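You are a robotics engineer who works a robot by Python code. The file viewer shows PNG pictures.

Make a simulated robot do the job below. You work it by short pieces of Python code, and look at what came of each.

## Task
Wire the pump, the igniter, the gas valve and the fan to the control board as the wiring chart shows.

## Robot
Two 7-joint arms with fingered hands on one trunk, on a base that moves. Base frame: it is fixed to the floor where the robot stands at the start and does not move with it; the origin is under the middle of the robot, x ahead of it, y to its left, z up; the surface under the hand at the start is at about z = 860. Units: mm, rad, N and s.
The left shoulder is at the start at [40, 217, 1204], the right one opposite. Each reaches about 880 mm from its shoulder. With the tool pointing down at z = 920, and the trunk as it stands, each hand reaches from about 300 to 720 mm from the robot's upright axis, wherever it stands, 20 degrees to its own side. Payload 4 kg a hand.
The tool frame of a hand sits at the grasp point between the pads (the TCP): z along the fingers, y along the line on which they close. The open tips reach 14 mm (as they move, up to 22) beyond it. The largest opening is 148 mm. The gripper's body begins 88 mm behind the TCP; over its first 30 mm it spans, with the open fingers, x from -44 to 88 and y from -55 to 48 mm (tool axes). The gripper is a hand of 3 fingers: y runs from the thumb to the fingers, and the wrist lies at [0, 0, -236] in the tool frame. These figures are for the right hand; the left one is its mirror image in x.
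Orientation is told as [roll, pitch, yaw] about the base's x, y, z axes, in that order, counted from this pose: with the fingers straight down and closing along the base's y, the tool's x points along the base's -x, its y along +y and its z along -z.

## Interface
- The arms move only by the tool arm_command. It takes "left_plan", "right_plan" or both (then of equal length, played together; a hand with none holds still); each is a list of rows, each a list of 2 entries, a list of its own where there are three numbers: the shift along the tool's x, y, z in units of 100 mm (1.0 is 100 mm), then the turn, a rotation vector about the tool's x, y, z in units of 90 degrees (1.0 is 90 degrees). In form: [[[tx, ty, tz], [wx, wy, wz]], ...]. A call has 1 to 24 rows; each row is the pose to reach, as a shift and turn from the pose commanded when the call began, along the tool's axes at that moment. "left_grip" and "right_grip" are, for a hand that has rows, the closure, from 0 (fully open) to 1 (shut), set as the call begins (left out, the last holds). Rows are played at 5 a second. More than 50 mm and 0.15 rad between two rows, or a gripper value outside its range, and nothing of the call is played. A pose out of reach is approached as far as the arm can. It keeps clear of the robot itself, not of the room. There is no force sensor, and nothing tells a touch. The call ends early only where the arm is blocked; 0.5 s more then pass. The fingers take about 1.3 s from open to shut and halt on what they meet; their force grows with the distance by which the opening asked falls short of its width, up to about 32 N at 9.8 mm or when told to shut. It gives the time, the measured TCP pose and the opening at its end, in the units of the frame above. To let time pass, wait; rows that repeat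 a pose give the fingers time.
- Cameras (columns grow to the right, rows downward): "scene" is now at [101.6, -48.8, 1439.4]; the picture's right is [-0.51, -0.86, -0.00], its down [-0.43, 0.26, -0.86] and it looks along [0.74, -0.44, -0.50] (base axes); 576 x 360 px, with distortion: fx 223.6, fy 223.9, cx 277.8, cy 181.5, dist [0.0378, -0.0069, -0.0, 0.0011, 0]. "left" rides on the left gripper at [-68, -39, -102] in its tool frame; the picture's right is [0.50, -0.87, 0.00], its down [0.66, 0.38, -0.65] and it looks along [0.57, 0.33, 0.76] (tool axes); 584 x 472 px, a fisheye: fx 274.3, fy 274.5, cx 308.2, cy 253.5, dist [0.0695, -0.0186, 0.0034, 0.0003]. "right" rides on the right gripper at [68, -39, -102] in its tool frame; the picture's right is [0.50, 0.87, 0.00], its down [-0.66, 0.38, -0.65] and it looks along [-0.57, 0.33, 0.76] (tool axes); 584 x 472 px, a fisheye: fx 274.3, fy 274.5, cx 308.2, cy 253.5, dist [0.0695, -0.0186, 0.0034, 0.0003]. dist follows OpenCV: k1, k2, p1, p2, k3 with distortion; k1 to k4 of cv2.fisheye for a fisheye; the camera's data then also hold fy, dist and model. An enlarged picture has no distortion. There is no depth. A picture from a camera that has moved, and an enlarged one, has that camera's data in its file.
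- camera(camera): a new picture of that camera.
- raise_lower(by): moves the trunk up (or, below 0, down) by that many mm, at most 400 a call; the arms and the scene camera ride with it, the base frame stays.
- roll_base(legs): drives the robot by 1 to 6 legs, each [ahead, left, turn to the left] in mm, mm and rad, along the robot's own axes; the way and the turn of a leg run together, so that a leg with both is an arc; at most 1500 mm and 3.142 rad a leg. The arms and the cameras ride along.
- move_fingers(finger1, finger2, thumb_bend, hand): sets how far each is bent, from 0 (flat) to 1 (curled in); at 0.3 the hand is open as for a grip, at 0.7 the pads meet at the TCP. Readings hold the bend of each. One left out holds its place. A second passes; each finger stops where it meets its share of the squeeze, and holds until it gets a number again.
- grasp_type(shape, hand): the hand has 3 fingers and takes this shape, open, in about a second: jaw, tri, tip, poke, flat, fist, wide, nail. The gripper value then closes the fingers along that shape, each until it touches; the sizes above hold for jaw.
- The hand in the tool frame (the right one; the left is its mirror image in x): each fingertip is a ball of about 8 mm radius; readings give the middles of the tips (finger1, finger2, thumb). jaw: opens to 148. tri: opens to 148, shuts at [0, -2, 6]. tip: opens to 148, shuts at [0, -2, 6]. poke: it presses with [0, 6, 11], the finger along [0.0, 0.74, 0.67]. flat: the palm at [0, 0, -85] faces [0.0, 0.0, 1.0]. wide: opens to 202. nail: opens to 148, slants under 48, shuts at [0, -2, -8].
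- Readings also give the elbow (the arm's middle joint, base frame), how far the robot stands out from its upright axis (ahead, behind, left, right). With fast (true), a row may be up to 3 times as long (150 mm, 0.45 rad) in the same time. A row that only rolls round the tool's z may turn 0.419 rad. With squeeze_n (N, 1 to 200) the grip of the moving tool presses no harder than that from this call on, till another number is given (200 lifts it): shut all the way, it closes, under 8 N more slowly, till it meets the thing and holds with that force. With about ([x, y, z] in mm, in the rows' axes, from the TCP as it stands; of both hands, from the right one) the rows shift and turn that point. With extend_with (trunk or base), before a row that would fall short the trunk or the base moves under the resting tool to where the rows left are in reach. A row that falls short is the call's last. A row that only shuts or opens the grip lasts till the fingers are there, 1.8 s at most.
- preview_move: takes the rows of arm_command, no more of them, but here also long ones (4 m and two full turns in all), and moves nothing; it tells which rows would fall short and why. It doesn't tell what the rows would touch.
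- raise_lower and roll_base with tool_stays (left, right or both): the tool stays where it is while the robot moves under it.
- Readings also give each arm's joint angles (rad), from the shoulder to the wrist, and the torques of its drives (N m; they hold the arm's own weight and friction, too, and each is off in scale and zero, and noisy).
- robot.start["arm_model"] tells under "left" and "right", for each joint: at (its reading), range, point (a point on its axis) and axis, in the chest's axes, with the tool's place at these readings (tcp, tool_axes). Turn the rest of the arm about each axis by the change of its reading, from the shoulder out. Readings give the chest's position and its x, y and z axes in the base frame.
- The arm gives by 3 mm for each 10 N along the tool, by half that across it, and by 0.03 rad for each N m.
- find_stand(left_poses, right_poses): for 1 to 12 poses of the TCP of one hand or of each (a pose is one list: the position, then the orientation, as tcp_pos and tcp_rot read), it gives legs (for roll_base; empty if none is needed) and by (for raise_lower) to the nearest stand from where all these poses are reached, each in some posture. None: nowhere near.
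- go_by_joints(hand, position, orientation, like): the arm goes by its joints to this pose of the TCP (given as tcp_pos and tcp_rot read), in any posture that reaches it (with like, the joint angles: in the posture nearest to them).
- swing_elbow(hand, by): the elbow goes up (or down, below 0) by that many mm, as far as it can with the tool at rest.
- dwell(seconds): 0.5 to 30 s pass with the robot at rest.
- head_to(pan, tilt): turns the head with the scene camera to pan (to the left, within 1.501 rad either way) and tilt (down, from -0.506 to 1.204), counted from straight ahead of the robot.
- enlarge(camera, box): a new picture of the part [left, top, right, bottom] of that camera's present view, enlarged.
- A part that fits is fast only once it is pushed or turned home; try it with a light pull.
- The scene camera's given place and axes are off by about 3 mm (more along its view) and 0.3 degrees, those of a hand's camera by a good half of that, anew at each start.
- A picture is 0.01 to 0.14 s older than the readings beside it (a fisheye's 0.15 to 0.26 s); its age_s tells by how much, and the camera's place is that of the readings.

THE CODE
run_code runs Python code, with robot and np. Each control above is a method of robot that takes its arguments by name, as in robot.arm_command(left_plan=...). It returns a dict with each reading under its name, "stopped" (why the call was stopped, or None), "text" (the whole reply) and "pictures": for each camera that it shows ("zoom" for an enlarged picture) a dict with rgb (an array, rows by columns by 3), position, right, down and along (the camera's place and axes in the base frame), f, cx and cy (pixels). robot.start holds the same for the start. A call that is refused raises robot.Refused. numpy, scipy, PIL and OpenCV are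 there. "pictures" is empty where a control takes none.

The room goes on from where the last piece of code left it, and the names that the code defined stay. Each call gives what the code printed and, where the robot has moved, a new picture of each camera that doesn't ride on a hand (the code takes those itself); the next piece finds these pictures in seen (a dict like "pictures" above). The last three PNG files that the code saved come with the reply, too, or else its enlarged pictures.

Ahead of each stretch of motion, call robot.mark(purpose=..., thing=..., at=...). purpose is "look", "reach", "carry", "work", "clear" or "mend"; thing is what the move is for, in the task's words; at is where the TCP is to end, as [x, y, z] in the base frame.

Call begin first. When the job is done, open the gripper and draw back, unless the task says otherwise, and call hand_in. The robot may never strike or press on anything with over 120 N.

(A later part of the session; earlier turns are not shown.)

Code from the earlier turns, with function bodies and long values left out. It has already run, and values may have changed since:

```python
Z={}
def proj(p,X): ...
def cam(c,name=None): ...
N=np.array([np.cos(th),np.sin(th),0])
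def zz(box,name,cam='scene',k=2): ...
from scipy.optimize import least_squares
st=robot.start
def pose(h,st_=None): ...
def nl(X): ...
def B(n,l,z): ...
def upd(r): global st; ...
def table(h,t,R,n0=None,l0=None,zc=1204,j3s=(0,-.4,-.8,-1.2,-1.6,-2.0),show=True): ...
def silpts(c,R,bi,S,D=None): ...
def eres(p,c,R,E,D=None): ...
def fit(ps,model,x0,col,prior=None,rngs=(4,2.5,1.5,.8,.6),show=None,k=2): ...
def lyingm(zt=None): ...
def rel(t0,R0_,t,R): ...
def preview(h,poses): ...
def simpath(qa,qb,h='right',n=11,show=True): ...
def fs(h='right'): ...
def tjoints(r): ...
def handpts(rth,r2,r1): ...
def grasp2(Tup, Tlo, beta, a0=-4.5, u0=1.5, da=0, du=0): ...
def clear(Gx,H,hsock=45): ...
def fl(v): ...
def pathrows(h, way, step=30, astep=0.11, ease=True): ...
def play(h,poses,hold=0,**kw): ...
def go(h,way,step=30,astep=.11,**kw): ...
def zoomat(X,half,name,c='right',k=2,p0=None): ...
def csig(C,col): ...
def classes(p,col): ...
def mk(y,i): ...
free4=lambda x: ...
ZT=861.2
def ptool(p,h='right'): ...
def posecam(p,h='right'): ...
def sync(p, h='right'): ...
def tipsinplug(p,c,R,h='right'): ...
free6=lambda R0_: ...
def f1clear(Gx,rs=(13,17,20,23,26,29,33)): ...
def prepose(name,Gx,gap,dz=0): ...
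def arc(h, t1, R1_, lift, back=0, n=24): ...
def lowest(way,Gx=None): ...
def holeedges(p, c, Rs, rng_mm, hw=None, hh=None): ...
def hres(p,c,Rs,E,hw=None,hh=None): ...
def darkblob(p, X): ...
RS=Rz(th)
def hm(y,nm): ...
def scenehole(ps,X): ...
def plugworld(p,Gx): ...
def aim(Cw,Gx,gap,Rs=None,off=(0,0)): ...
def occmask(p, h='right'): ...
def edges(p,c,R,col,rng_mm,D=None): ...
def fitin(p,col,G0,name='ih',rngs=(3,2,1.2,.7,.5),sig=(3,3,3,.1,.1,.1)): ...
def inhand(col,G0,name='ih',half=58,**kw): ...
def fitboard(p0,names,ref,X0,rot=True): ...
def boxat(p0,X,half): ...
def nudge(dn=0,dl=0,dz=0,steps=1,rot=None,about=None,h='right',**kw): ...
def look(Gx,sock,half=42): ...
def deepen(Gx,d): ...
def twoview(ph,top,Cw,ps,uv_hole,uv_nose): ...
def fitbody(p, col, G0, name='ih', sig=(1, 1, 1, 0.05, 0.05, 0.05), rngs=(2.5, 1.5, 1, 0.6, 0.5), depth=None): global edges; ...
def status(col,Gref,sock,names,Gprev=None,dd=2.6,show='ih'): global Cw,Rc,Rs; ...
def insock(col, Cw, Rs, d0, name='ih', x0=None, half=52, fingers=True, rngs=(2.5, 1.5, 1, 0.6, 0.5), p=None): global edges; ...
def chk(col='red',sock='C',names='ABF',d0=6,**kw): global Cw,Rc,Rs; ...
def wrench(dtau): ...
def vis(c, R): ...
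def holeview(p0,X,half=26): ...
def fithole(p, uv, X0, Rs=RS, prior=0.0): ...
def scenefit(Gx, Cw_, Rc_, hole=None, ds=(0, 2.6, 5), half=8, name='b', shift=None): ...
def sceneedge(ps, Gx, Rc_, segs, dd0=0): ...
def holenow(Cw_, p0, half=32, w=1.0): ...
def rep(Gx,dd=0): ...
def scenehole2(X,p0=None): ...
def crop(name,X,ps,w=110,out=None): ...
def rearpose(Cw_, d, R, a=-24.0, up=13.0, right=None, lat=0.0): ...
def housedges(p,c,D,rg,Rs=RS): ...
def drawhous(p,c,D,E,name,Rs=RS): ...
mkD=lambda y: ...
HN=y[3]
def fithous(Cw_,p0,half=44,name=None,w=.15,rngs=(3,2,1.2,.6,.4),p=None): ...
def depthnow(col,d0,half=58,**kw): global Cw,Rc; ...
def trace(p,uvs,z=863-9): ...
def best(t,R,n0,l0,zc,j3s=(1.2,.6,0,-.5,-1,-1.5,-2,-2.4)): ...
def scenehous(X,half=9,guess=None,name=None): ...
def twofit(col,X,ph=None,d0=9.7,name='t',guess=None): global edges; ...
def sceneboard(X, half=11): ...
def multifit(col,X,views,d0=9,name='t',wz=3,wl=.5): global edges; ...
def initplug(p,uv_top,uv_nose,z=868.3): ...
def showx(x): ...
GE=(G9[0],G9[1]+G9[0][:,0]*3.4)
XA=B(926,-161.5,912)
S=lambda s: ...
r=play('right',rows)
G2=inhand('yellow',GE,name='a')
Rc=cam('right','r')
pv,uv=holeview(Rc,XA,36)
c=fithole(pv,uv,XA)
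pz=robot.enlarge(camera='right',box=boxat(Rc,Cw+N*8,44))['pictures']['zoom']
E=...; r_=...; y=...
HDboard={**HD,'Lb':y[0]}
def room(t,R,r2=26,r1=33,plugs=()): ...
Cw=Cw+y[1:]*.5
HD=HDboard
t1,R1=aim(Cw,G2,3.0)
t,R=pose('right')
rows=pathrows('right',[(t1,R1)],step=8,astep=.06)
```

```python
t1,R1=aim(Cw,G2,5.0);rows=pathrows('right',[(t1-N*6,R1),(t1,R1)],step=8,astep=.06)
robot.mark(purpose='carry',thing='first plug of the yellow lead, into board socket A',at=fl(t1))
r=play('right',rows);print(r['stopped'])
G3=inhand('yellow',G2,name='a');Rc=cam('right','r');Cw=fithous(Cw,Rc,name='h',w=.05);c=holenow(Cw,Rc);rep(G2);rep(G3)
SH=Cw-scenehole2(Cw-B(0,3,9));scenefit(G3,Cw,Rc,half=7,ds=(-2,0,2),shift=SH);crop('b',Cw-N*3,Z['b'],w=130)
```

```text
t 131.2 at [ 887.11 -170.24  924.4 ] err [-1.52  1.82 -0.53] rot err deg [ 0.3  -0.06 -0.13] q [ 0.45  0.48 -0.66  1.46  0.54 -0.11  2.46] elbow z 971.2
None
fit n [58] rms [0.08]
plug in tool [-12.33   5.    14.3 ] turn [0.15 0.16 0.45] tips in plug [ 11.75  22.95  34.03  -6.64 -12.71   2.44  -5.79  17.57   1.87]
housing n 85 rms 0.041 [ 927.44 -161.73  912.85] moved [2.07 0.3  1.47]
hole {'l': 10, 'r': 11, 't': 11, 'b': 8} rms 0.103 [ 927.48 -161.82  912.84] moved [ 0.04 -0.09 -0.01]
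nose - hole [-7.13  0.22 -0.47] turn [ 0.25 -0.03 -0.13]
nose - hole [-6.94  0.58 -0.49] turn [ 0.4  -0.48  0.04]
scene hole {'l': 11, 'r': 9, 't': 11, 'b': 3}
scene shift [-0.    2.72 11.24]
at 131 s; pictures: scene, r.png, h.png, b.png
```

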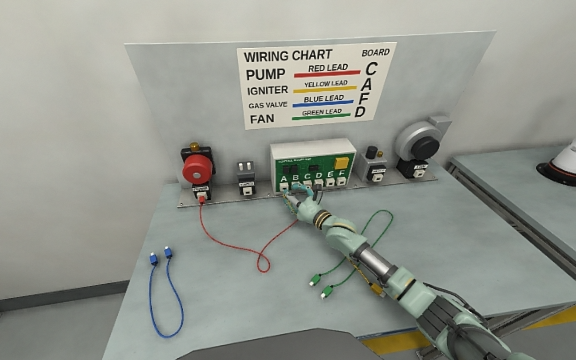

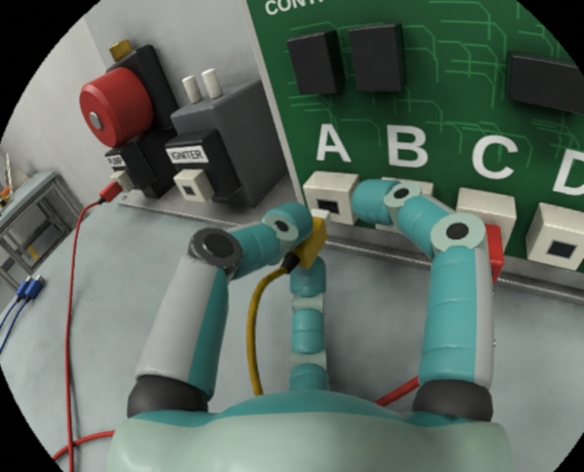

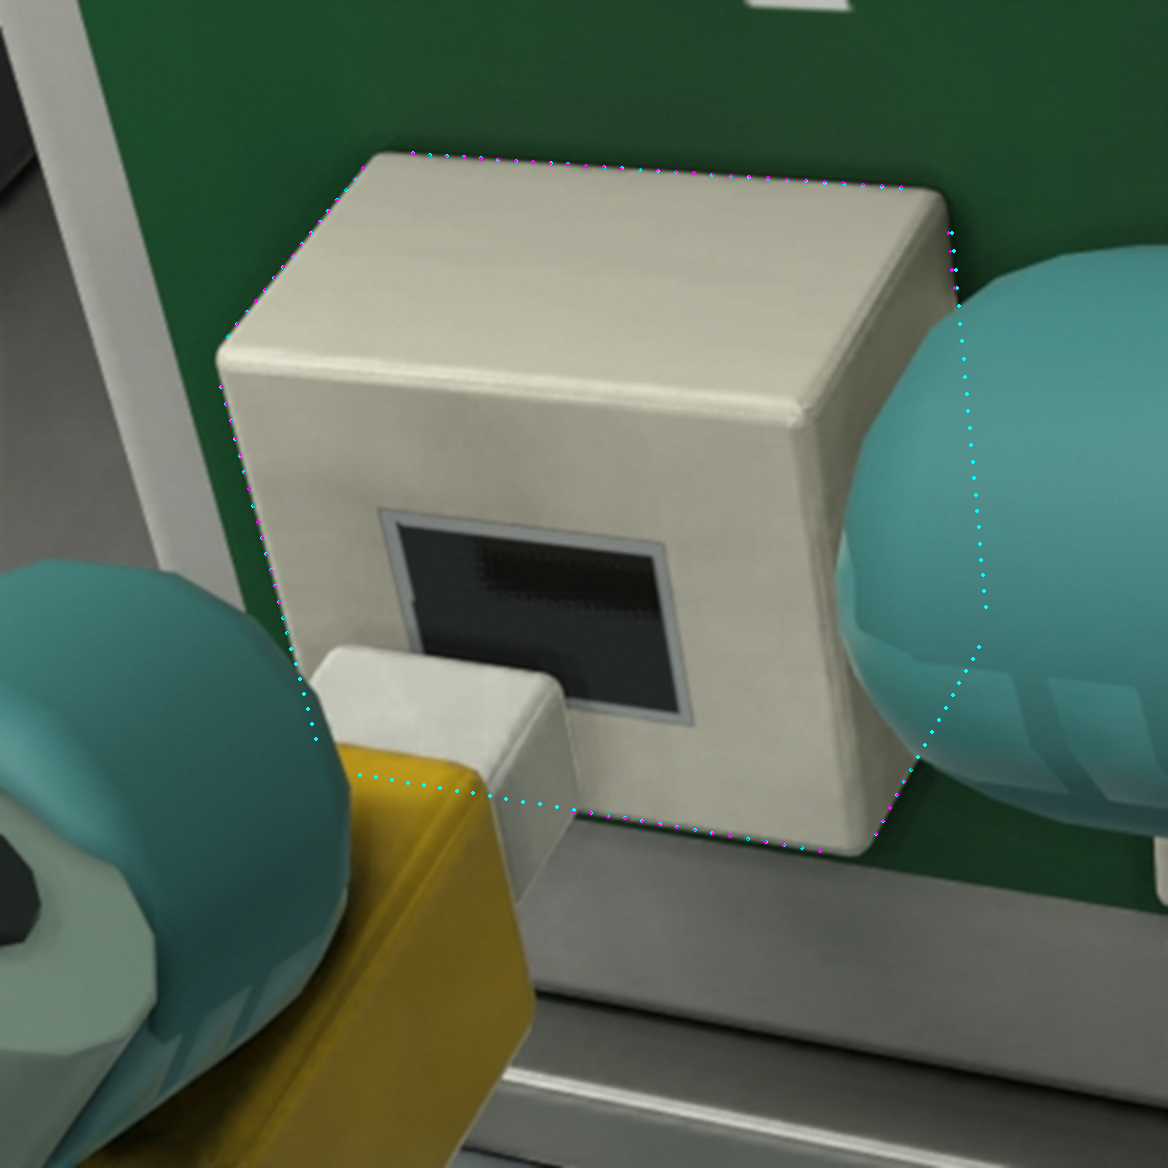

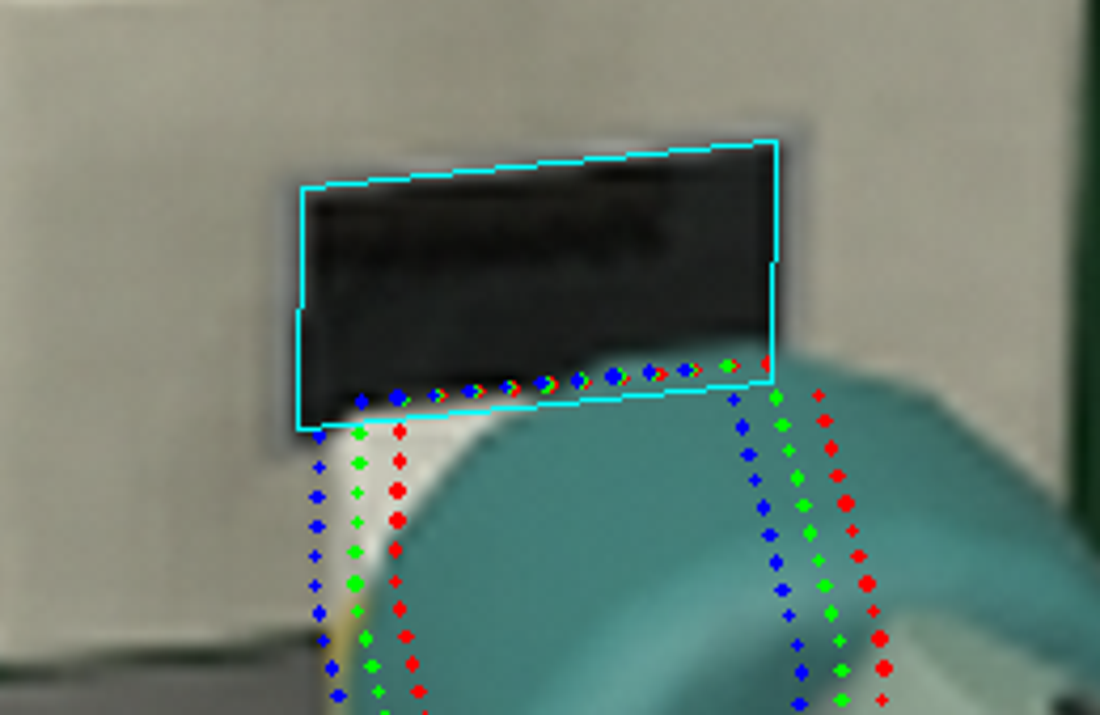

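```python
def scenebody(col,Gx,Cw_,Rc_,shift,half=8,name='b'):
    # depth along the hand camera's ray from the plug's outline in the scene view
    p0=robot.camera(camera='scene')['pictures']['scene'];c_,R_=plugworld(Rc_,Gx);u,v=proj(p0,c_+N*8-shift)[0]
    ps=dict(robot.enlarge(camera='scene',box=fl([u-half*1.6,v-half,u+half*1.6,v+half]))['pictures']['zoom']);ps['position']=ps['position']+shift
    global edges
    old=edges;edges=lambda *a,**k:[e_ for e_ in old(*a,**k) if e_[0]==0]
    try: x=fit([ps],lambda y:plugworld(Rc_,deepen(Gx,y[0])),[0.],col,rngs=(2.5,1.5,1),show=name,prior=lambda y:[y[0]*.02])
    finally: edges=old
    print('dd %.2f'%x[0]);return x[0]
dd=scenebody('yellow',G3,Cw,Rc,SH)
```

```text
fit n [28] rms [0.18]
dd 1.54
at 131 s; pictures: b0.png
```

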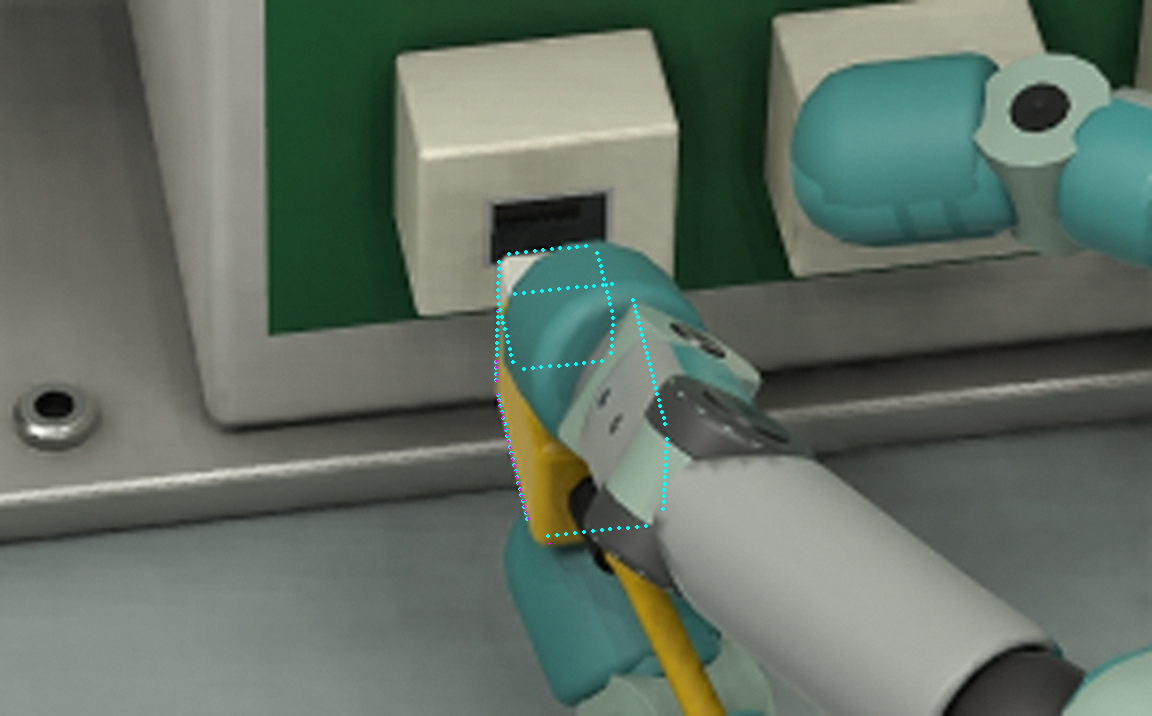

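```python
G3=deepen(G3,1.2);e=rep(G3)
r=nudge(dn=-e[0]-2,dl=-e[1],dz=-e[2]+.1,steps=2)
Rc=cam('right','r');Cw=fithous(Cw,Rc,name='h',w=.05);rep(G3)
SH=Cw-scenehole2(Cw-SH);dd=scenebody('yellow',G3,Cw,Rc,SH);rep(G3,dd)
```

```text
nose - hole [-6.15  1.11 -1.23] turn [ 0.4  -0.48  0.04]
t 132.0 at [ 890.55 -169.77  925.6 ] err [-0.71  1.58 -0.13] rot err deg [0. 0. 0.] q [ 0.47  0.48 -0.67  1.45  0.55 -0.1   2.46] elbow z 974.0
housing n 79 rms 0.036 [ 926.96 -160.73  912.97] moved [-0.48  1.    0.12]
nose - hole [-2.42  0.87 -0.66] turn [ 0.43 -0.46 -0.03]
scene hole {'l': 3, 'r': 2, 't': 11}
fit n [26] rms [0.1]
dd 0.23
nose - hole [-2.27  0.97 -0.8 ] turn [ 0.43 -0.46 -0.03]
at 132 s; pictures: scene, r.png, h.png, b0.png
```

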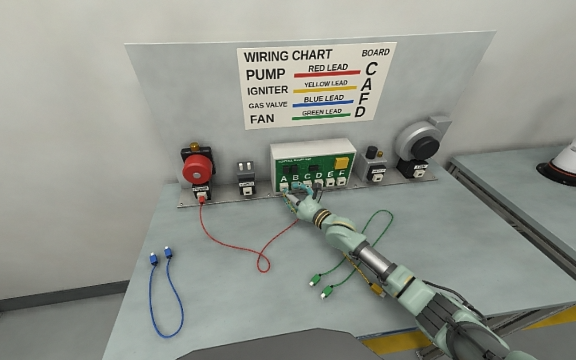

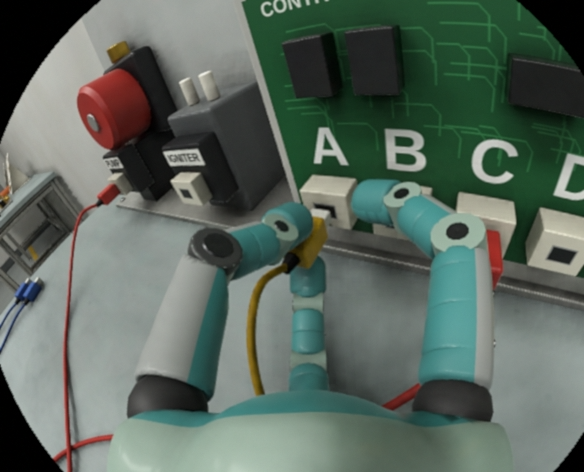

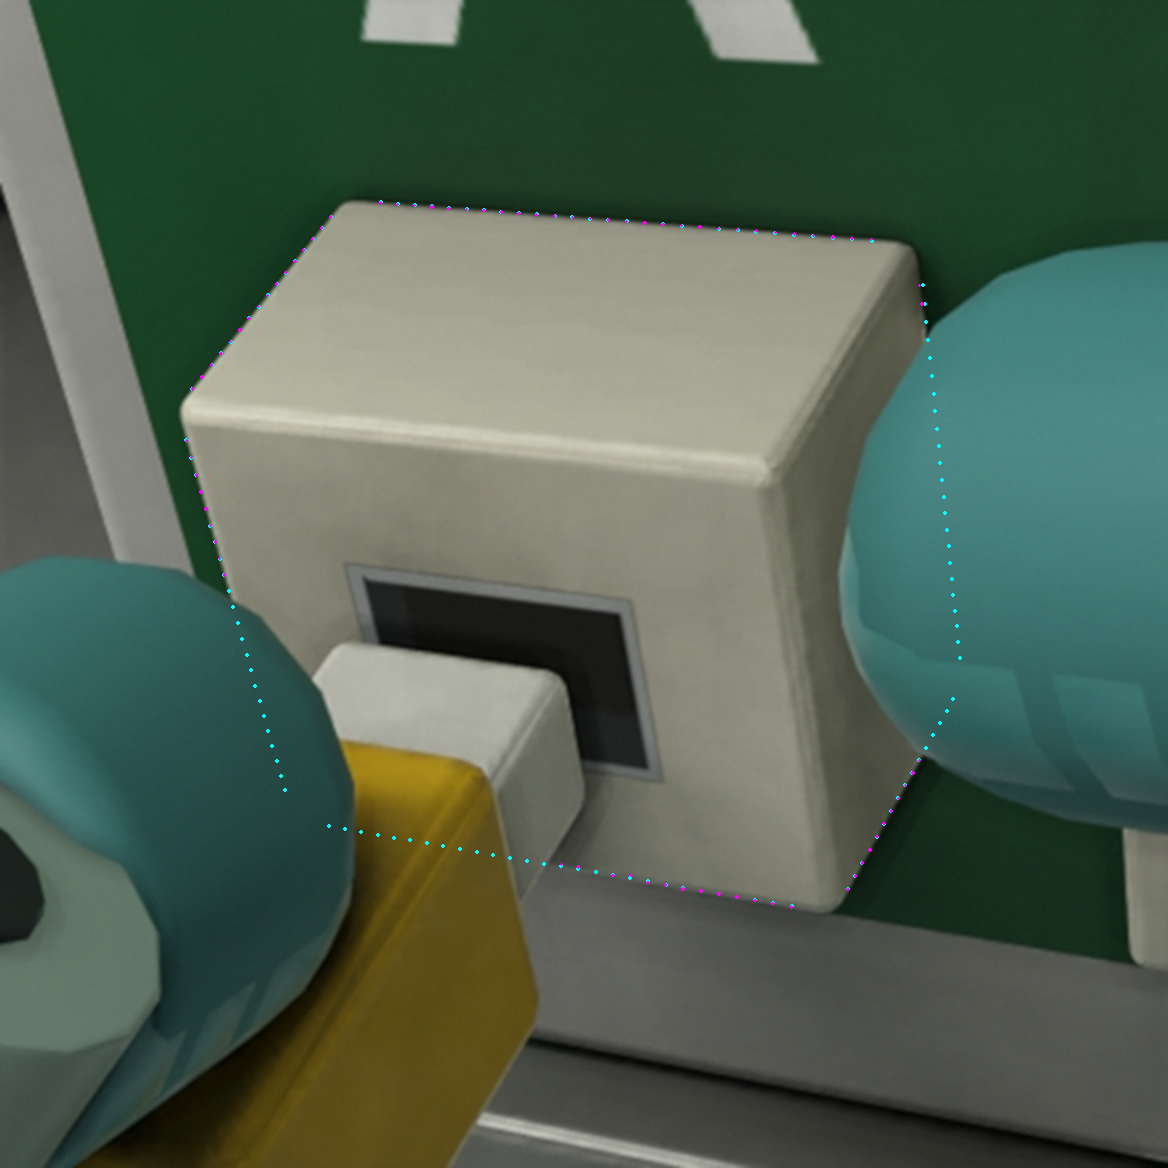

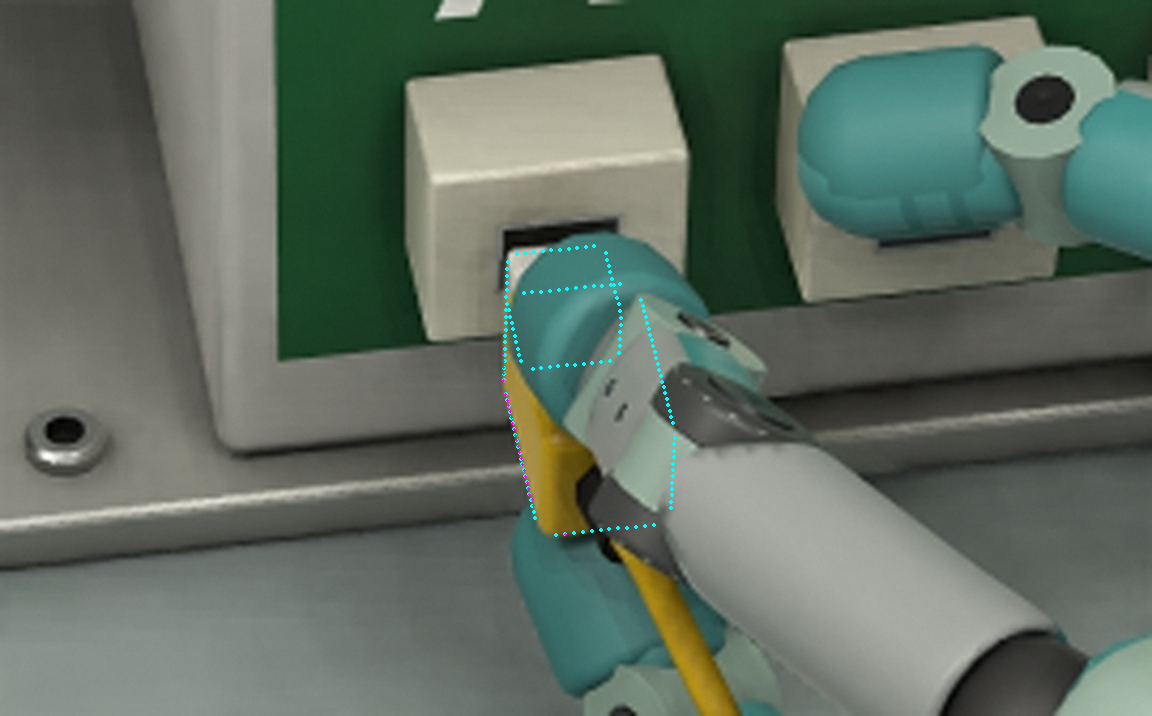

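```python
def steps(ds,**kw):
    t,R=pose('right');return play('right',[(t+B(*d),R) for d in ds],**kw)
tq0=np.array(st['right_joint torques'])
robot.mark(purpose='work',thing='yellow plug into board socket A',at=fl(pose('right')[0]+N*9))
r=steps([(.6,-.9,.75),(2.5,-.9,.75),(5,-.9,.75),(8,-.9,.75),(10.5,-.9,.75)]);print(st['right_fingertips'],'force',wrench(np.array(st['right_joint torques'])-tq0))
x,Gi=depthnow('yellow',3)
```

```text
t 133.4 at [ 901.11 -172.92  928.  ] err [ 0.06 -2.26  1.65] rot err deg [-0.11 -0.03 -0.  ] q [ 0.51  0.48 -0.7   1.41  0.56 -0.08  2.46] elbow z 977.9
[[28.0, 16.3, 6.0], [-23.9, 12.1, 8.0], [0.1, -5.9, 7.1]] force [ 2.81  1.83 -0.18]
housing n 89 rms 0.053 [ 926.71 -160.89  911.75] moved [-0.25 -0.16 -1.22]
fit n [39] rms [0.03]
depth 1.4 off [-0.29 -0.  ] turn [1.7  3.44 7.13] tips (a,up,right) [ 12.24  25.3   34.08  -0.73 -12.23   0.34   0.24  17.75   1.35]
at 133 s; pictures: scene, h.png, araw.png, a0.png
```

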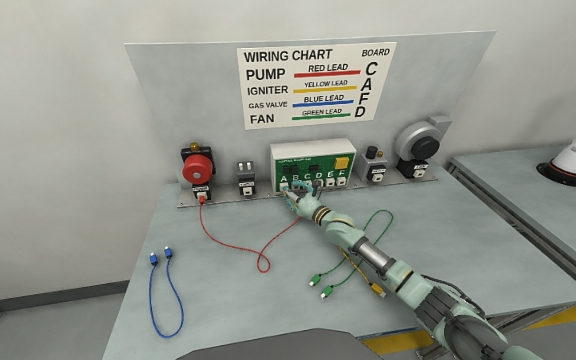

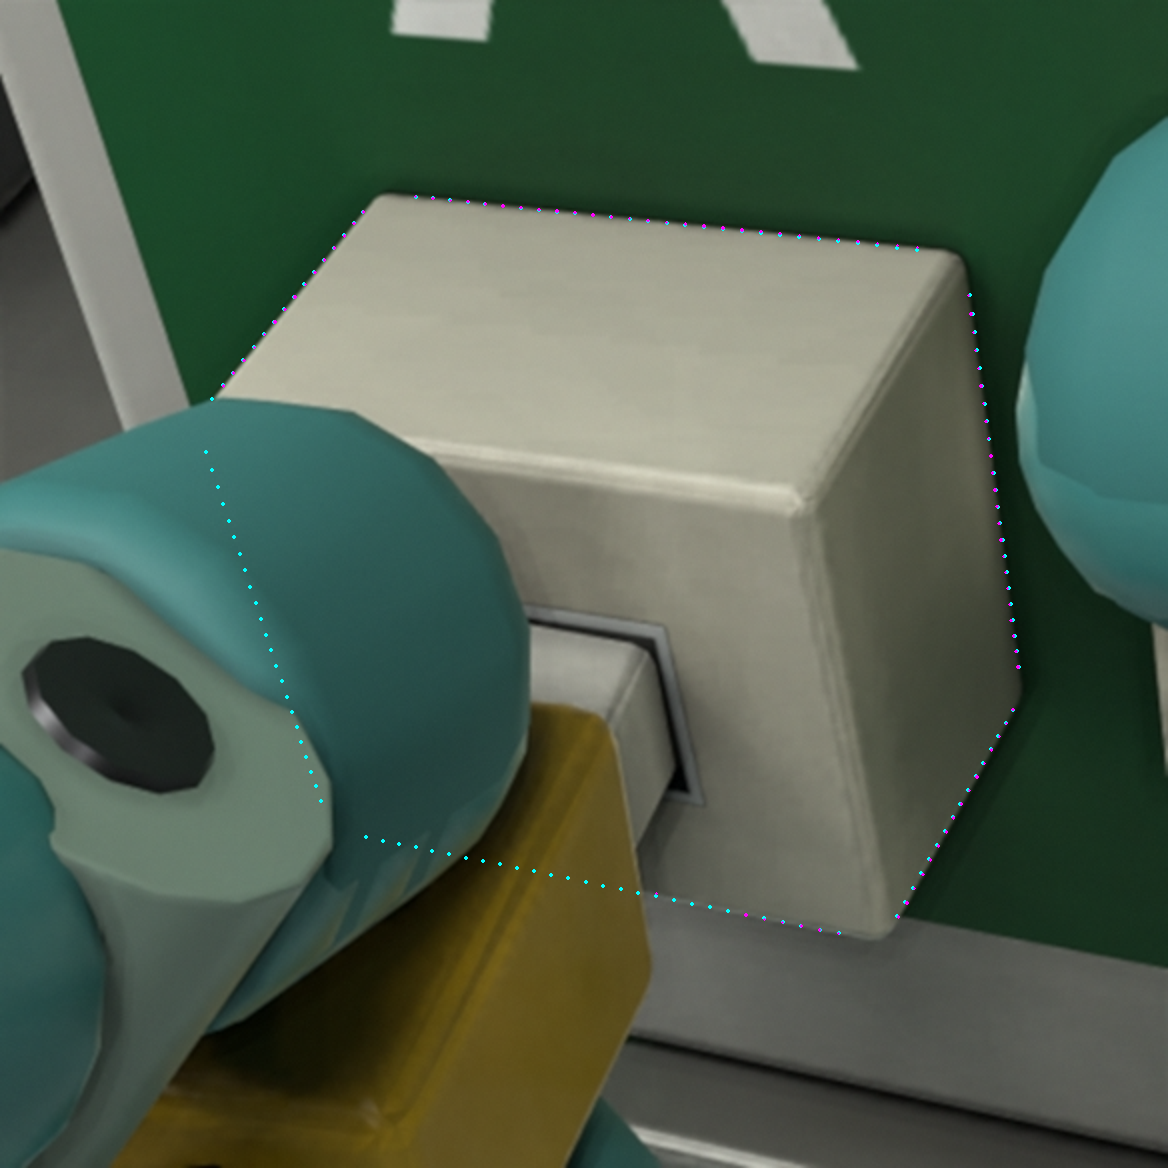

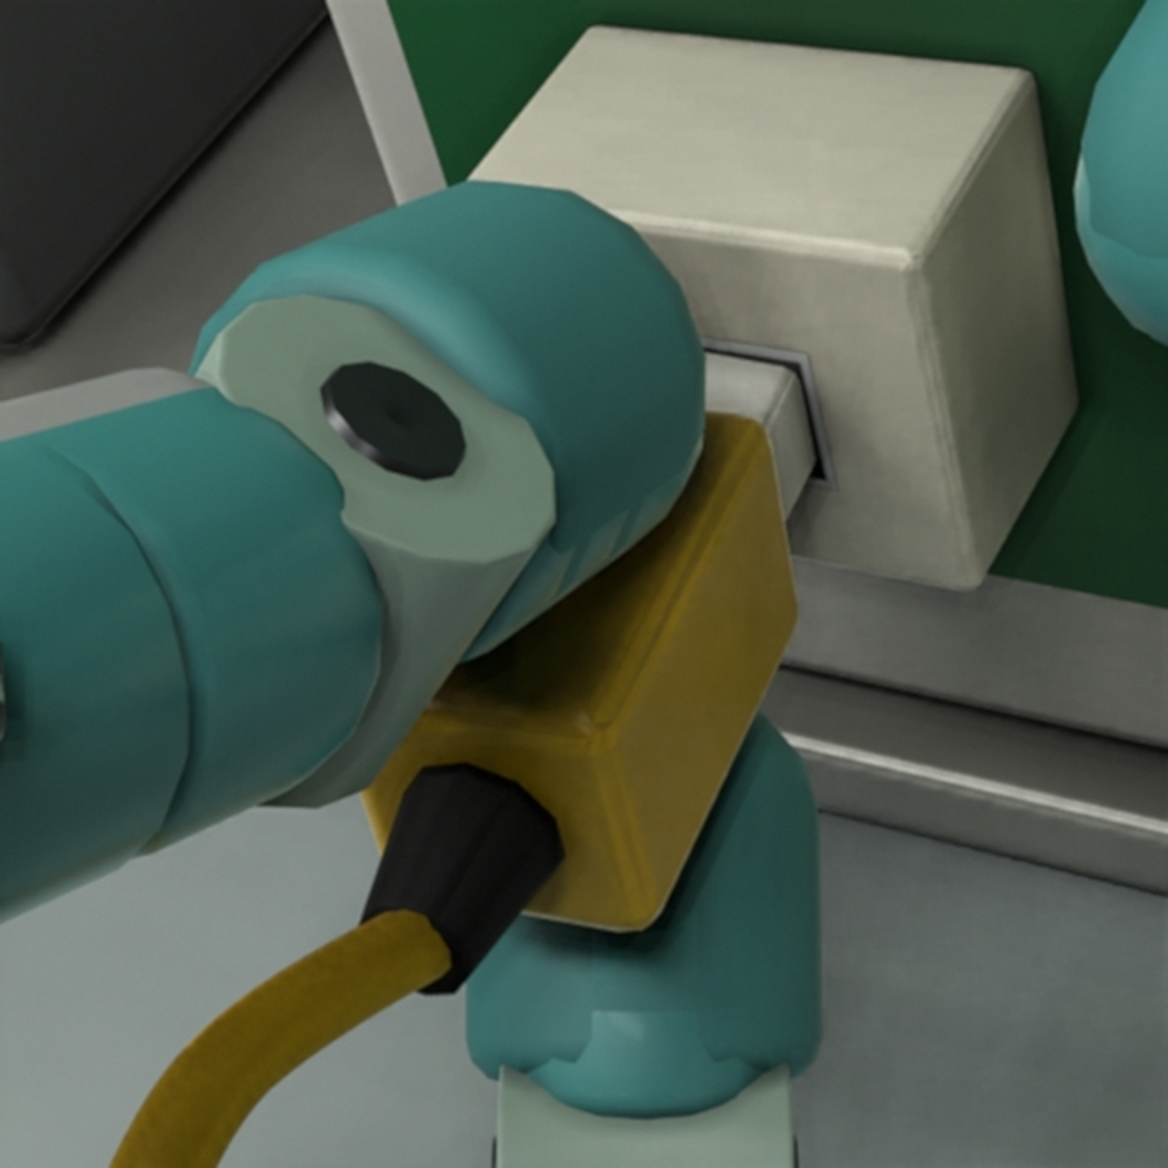

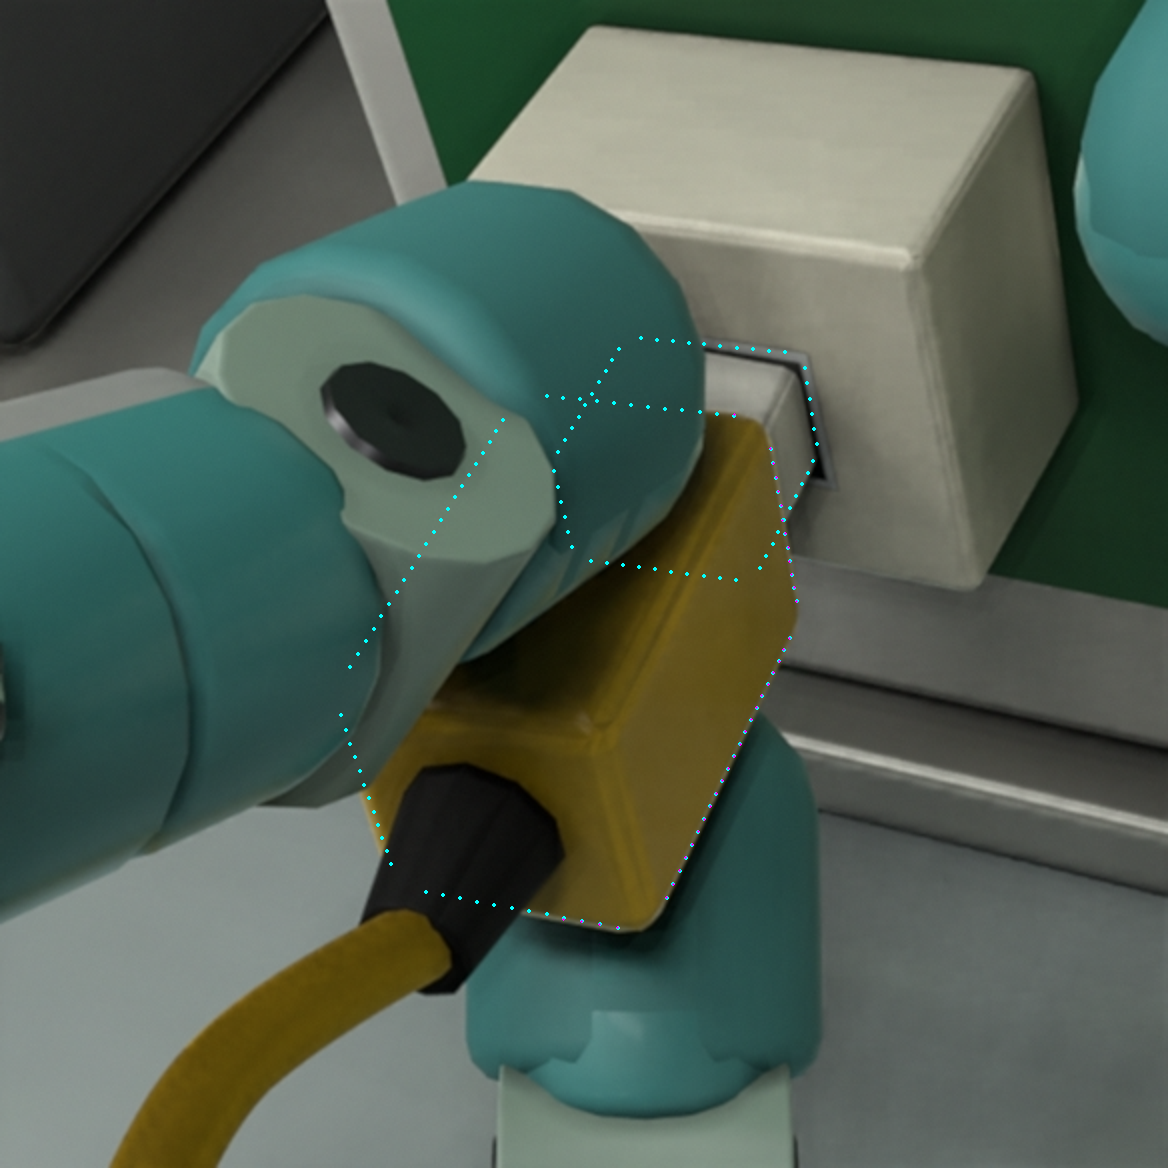

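```python
r=upd(robot.move_fingers(finger2=0.82,hand='right'));print(st['right_bend'],st['right_fingertips'],'force',wrench(np.array(st['right_joint torques'])-tq0))
x,Gi=depthnow('yellow',1.4,x0=x)
```

```text
[0.57, 0.61, 0.7] [[28.0, 16.3, 6.0], [-18.9, 10.9, 9.1], [0.2, -6.9, 6.5]] force [3.11 0.87 2.3 ]
housing n 89 rms 0.052 [ 927.3  -160.73  912.31] moved [0.6  0.16 0.56]
fit n [40] rms [0.04]
depth 2.3 off [-0.17 -0.  ] turn [-3.19  4.67  6.58] tips (a,up,right) [11.34 20.67 36.39  0.65 -9.68  1.71 -1.8  16.42  2.92]
at 134 s; pictures: scene, h.png, araw.png, a0.png
```

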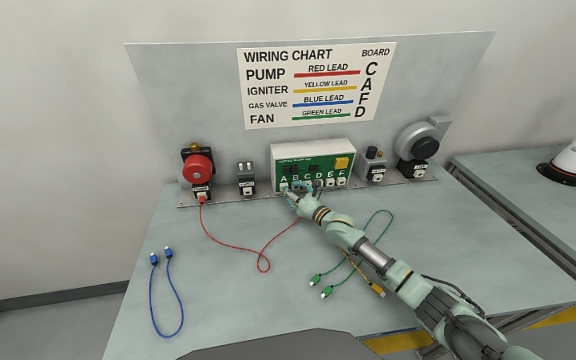

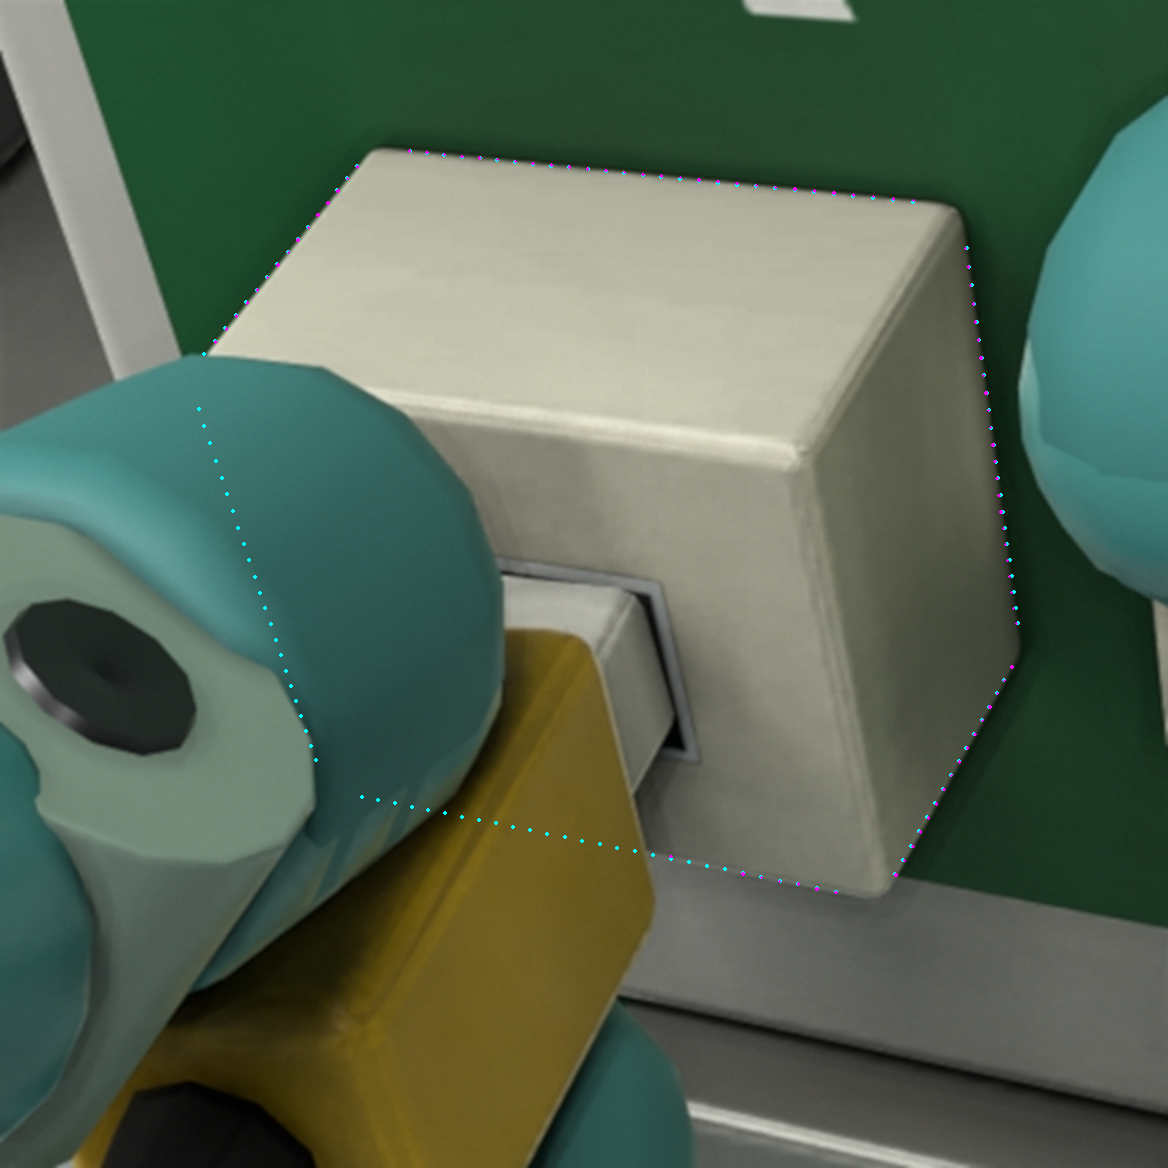

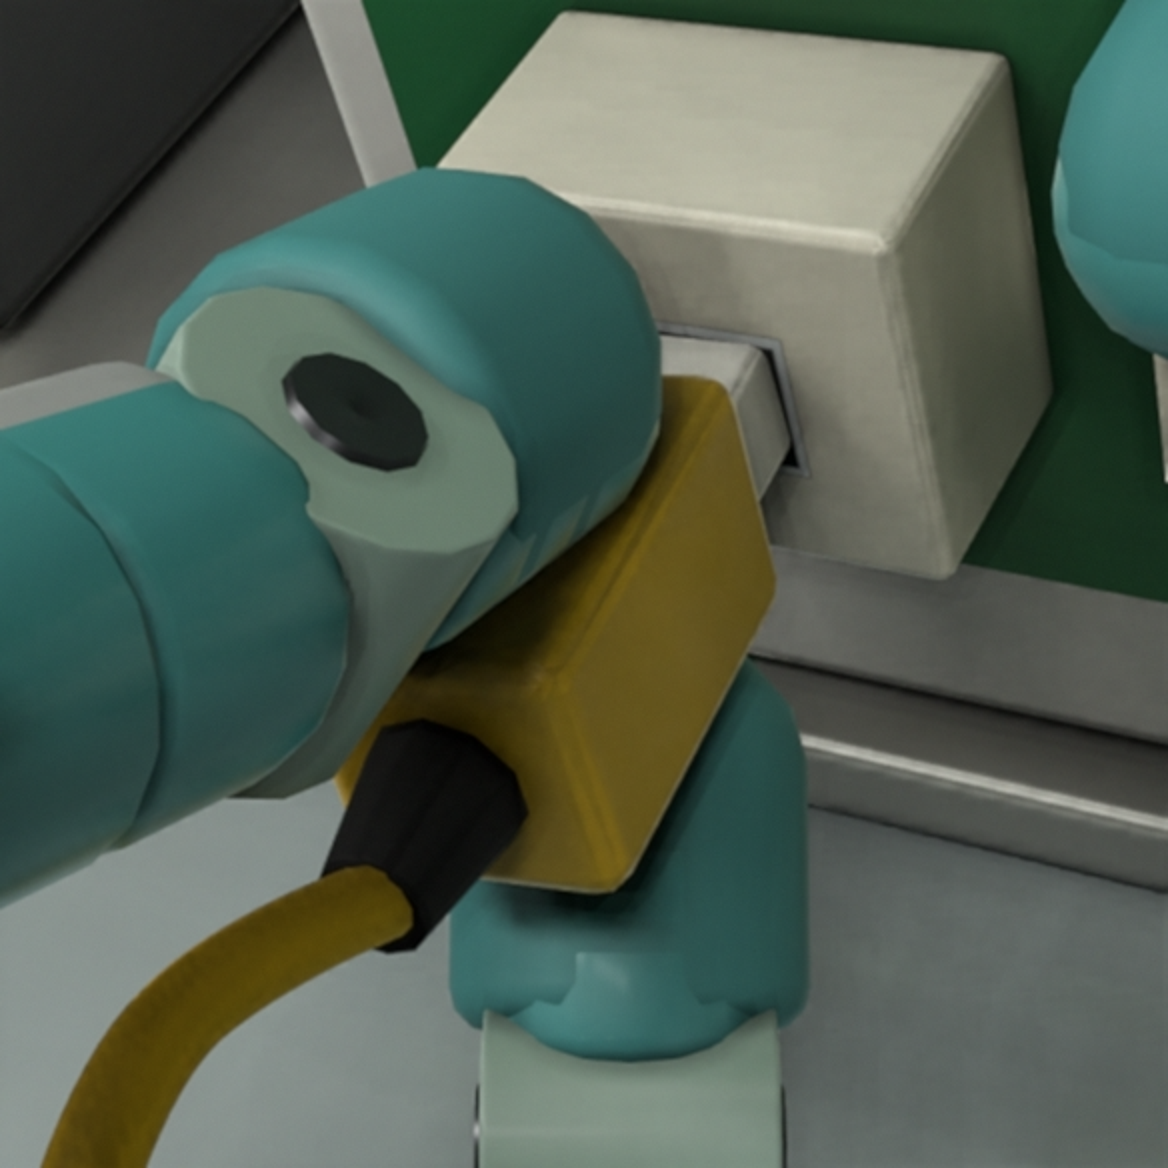

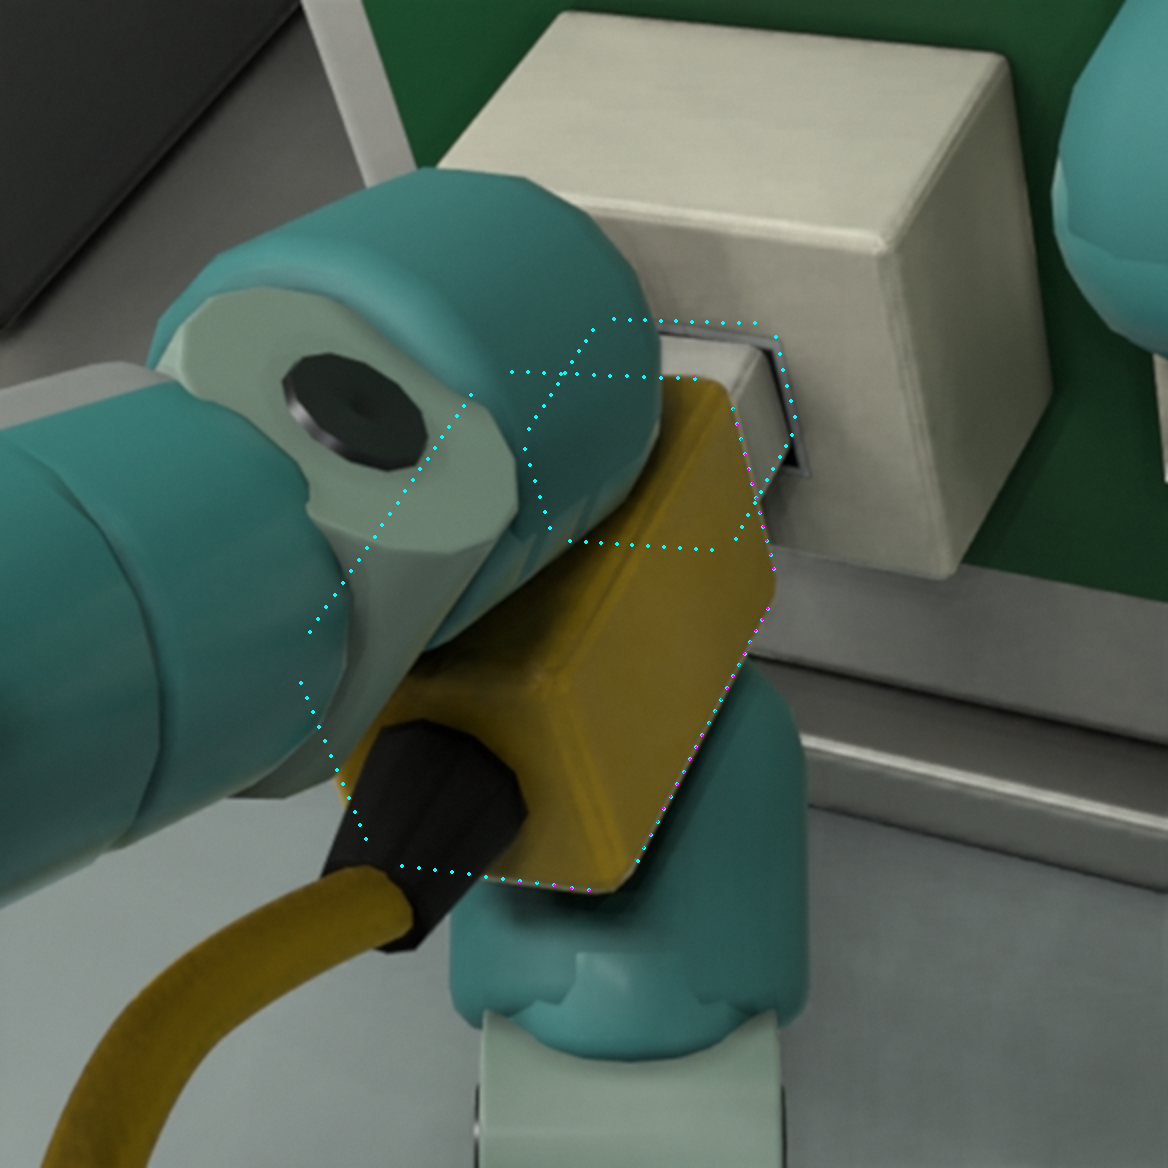

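```python
r=steps([(1.5,2.2,-1.4),(3.5,2.8,-1.8),(6,3,-1.8)]);print(st['right_fingertips'],'force',wrench(np.array(st['right_joint torques'])-tq0))
x,Gi=depthnow('yellow',3)
```

```text
t 135.6 at [ 905.79 -171.16  924.3 ] err [-1.4  -2.22 -0.6 ] rot err deg [-0.13 -0.19  0.23] q [ 0.52  0.47 -0.72  1.38  0.56 -0.07  2.46] elbow z 982.5
[[28.0, 16.3, 6.0], [-20.3, 9.7, 9.5], [0.2, -6.9, 6.5]] force [ 7.61  2.51 -0.83]
housing n 87 rms 0.062 [ 926.23 -160.77  911.89] moved [-1.08 -0.04 -0.42]
fit n [40] rms [0.04]
depth 4.5 off [0.1  0.03] turn [0.56 2.36 2.32] tips (a,up,right) [ 16.63  22.27  33.63   1.84 -10.12   0.16   0.9   16.37   1.55]
at 136 s; pictures: scene, h.png, araw.png, a0.png
```

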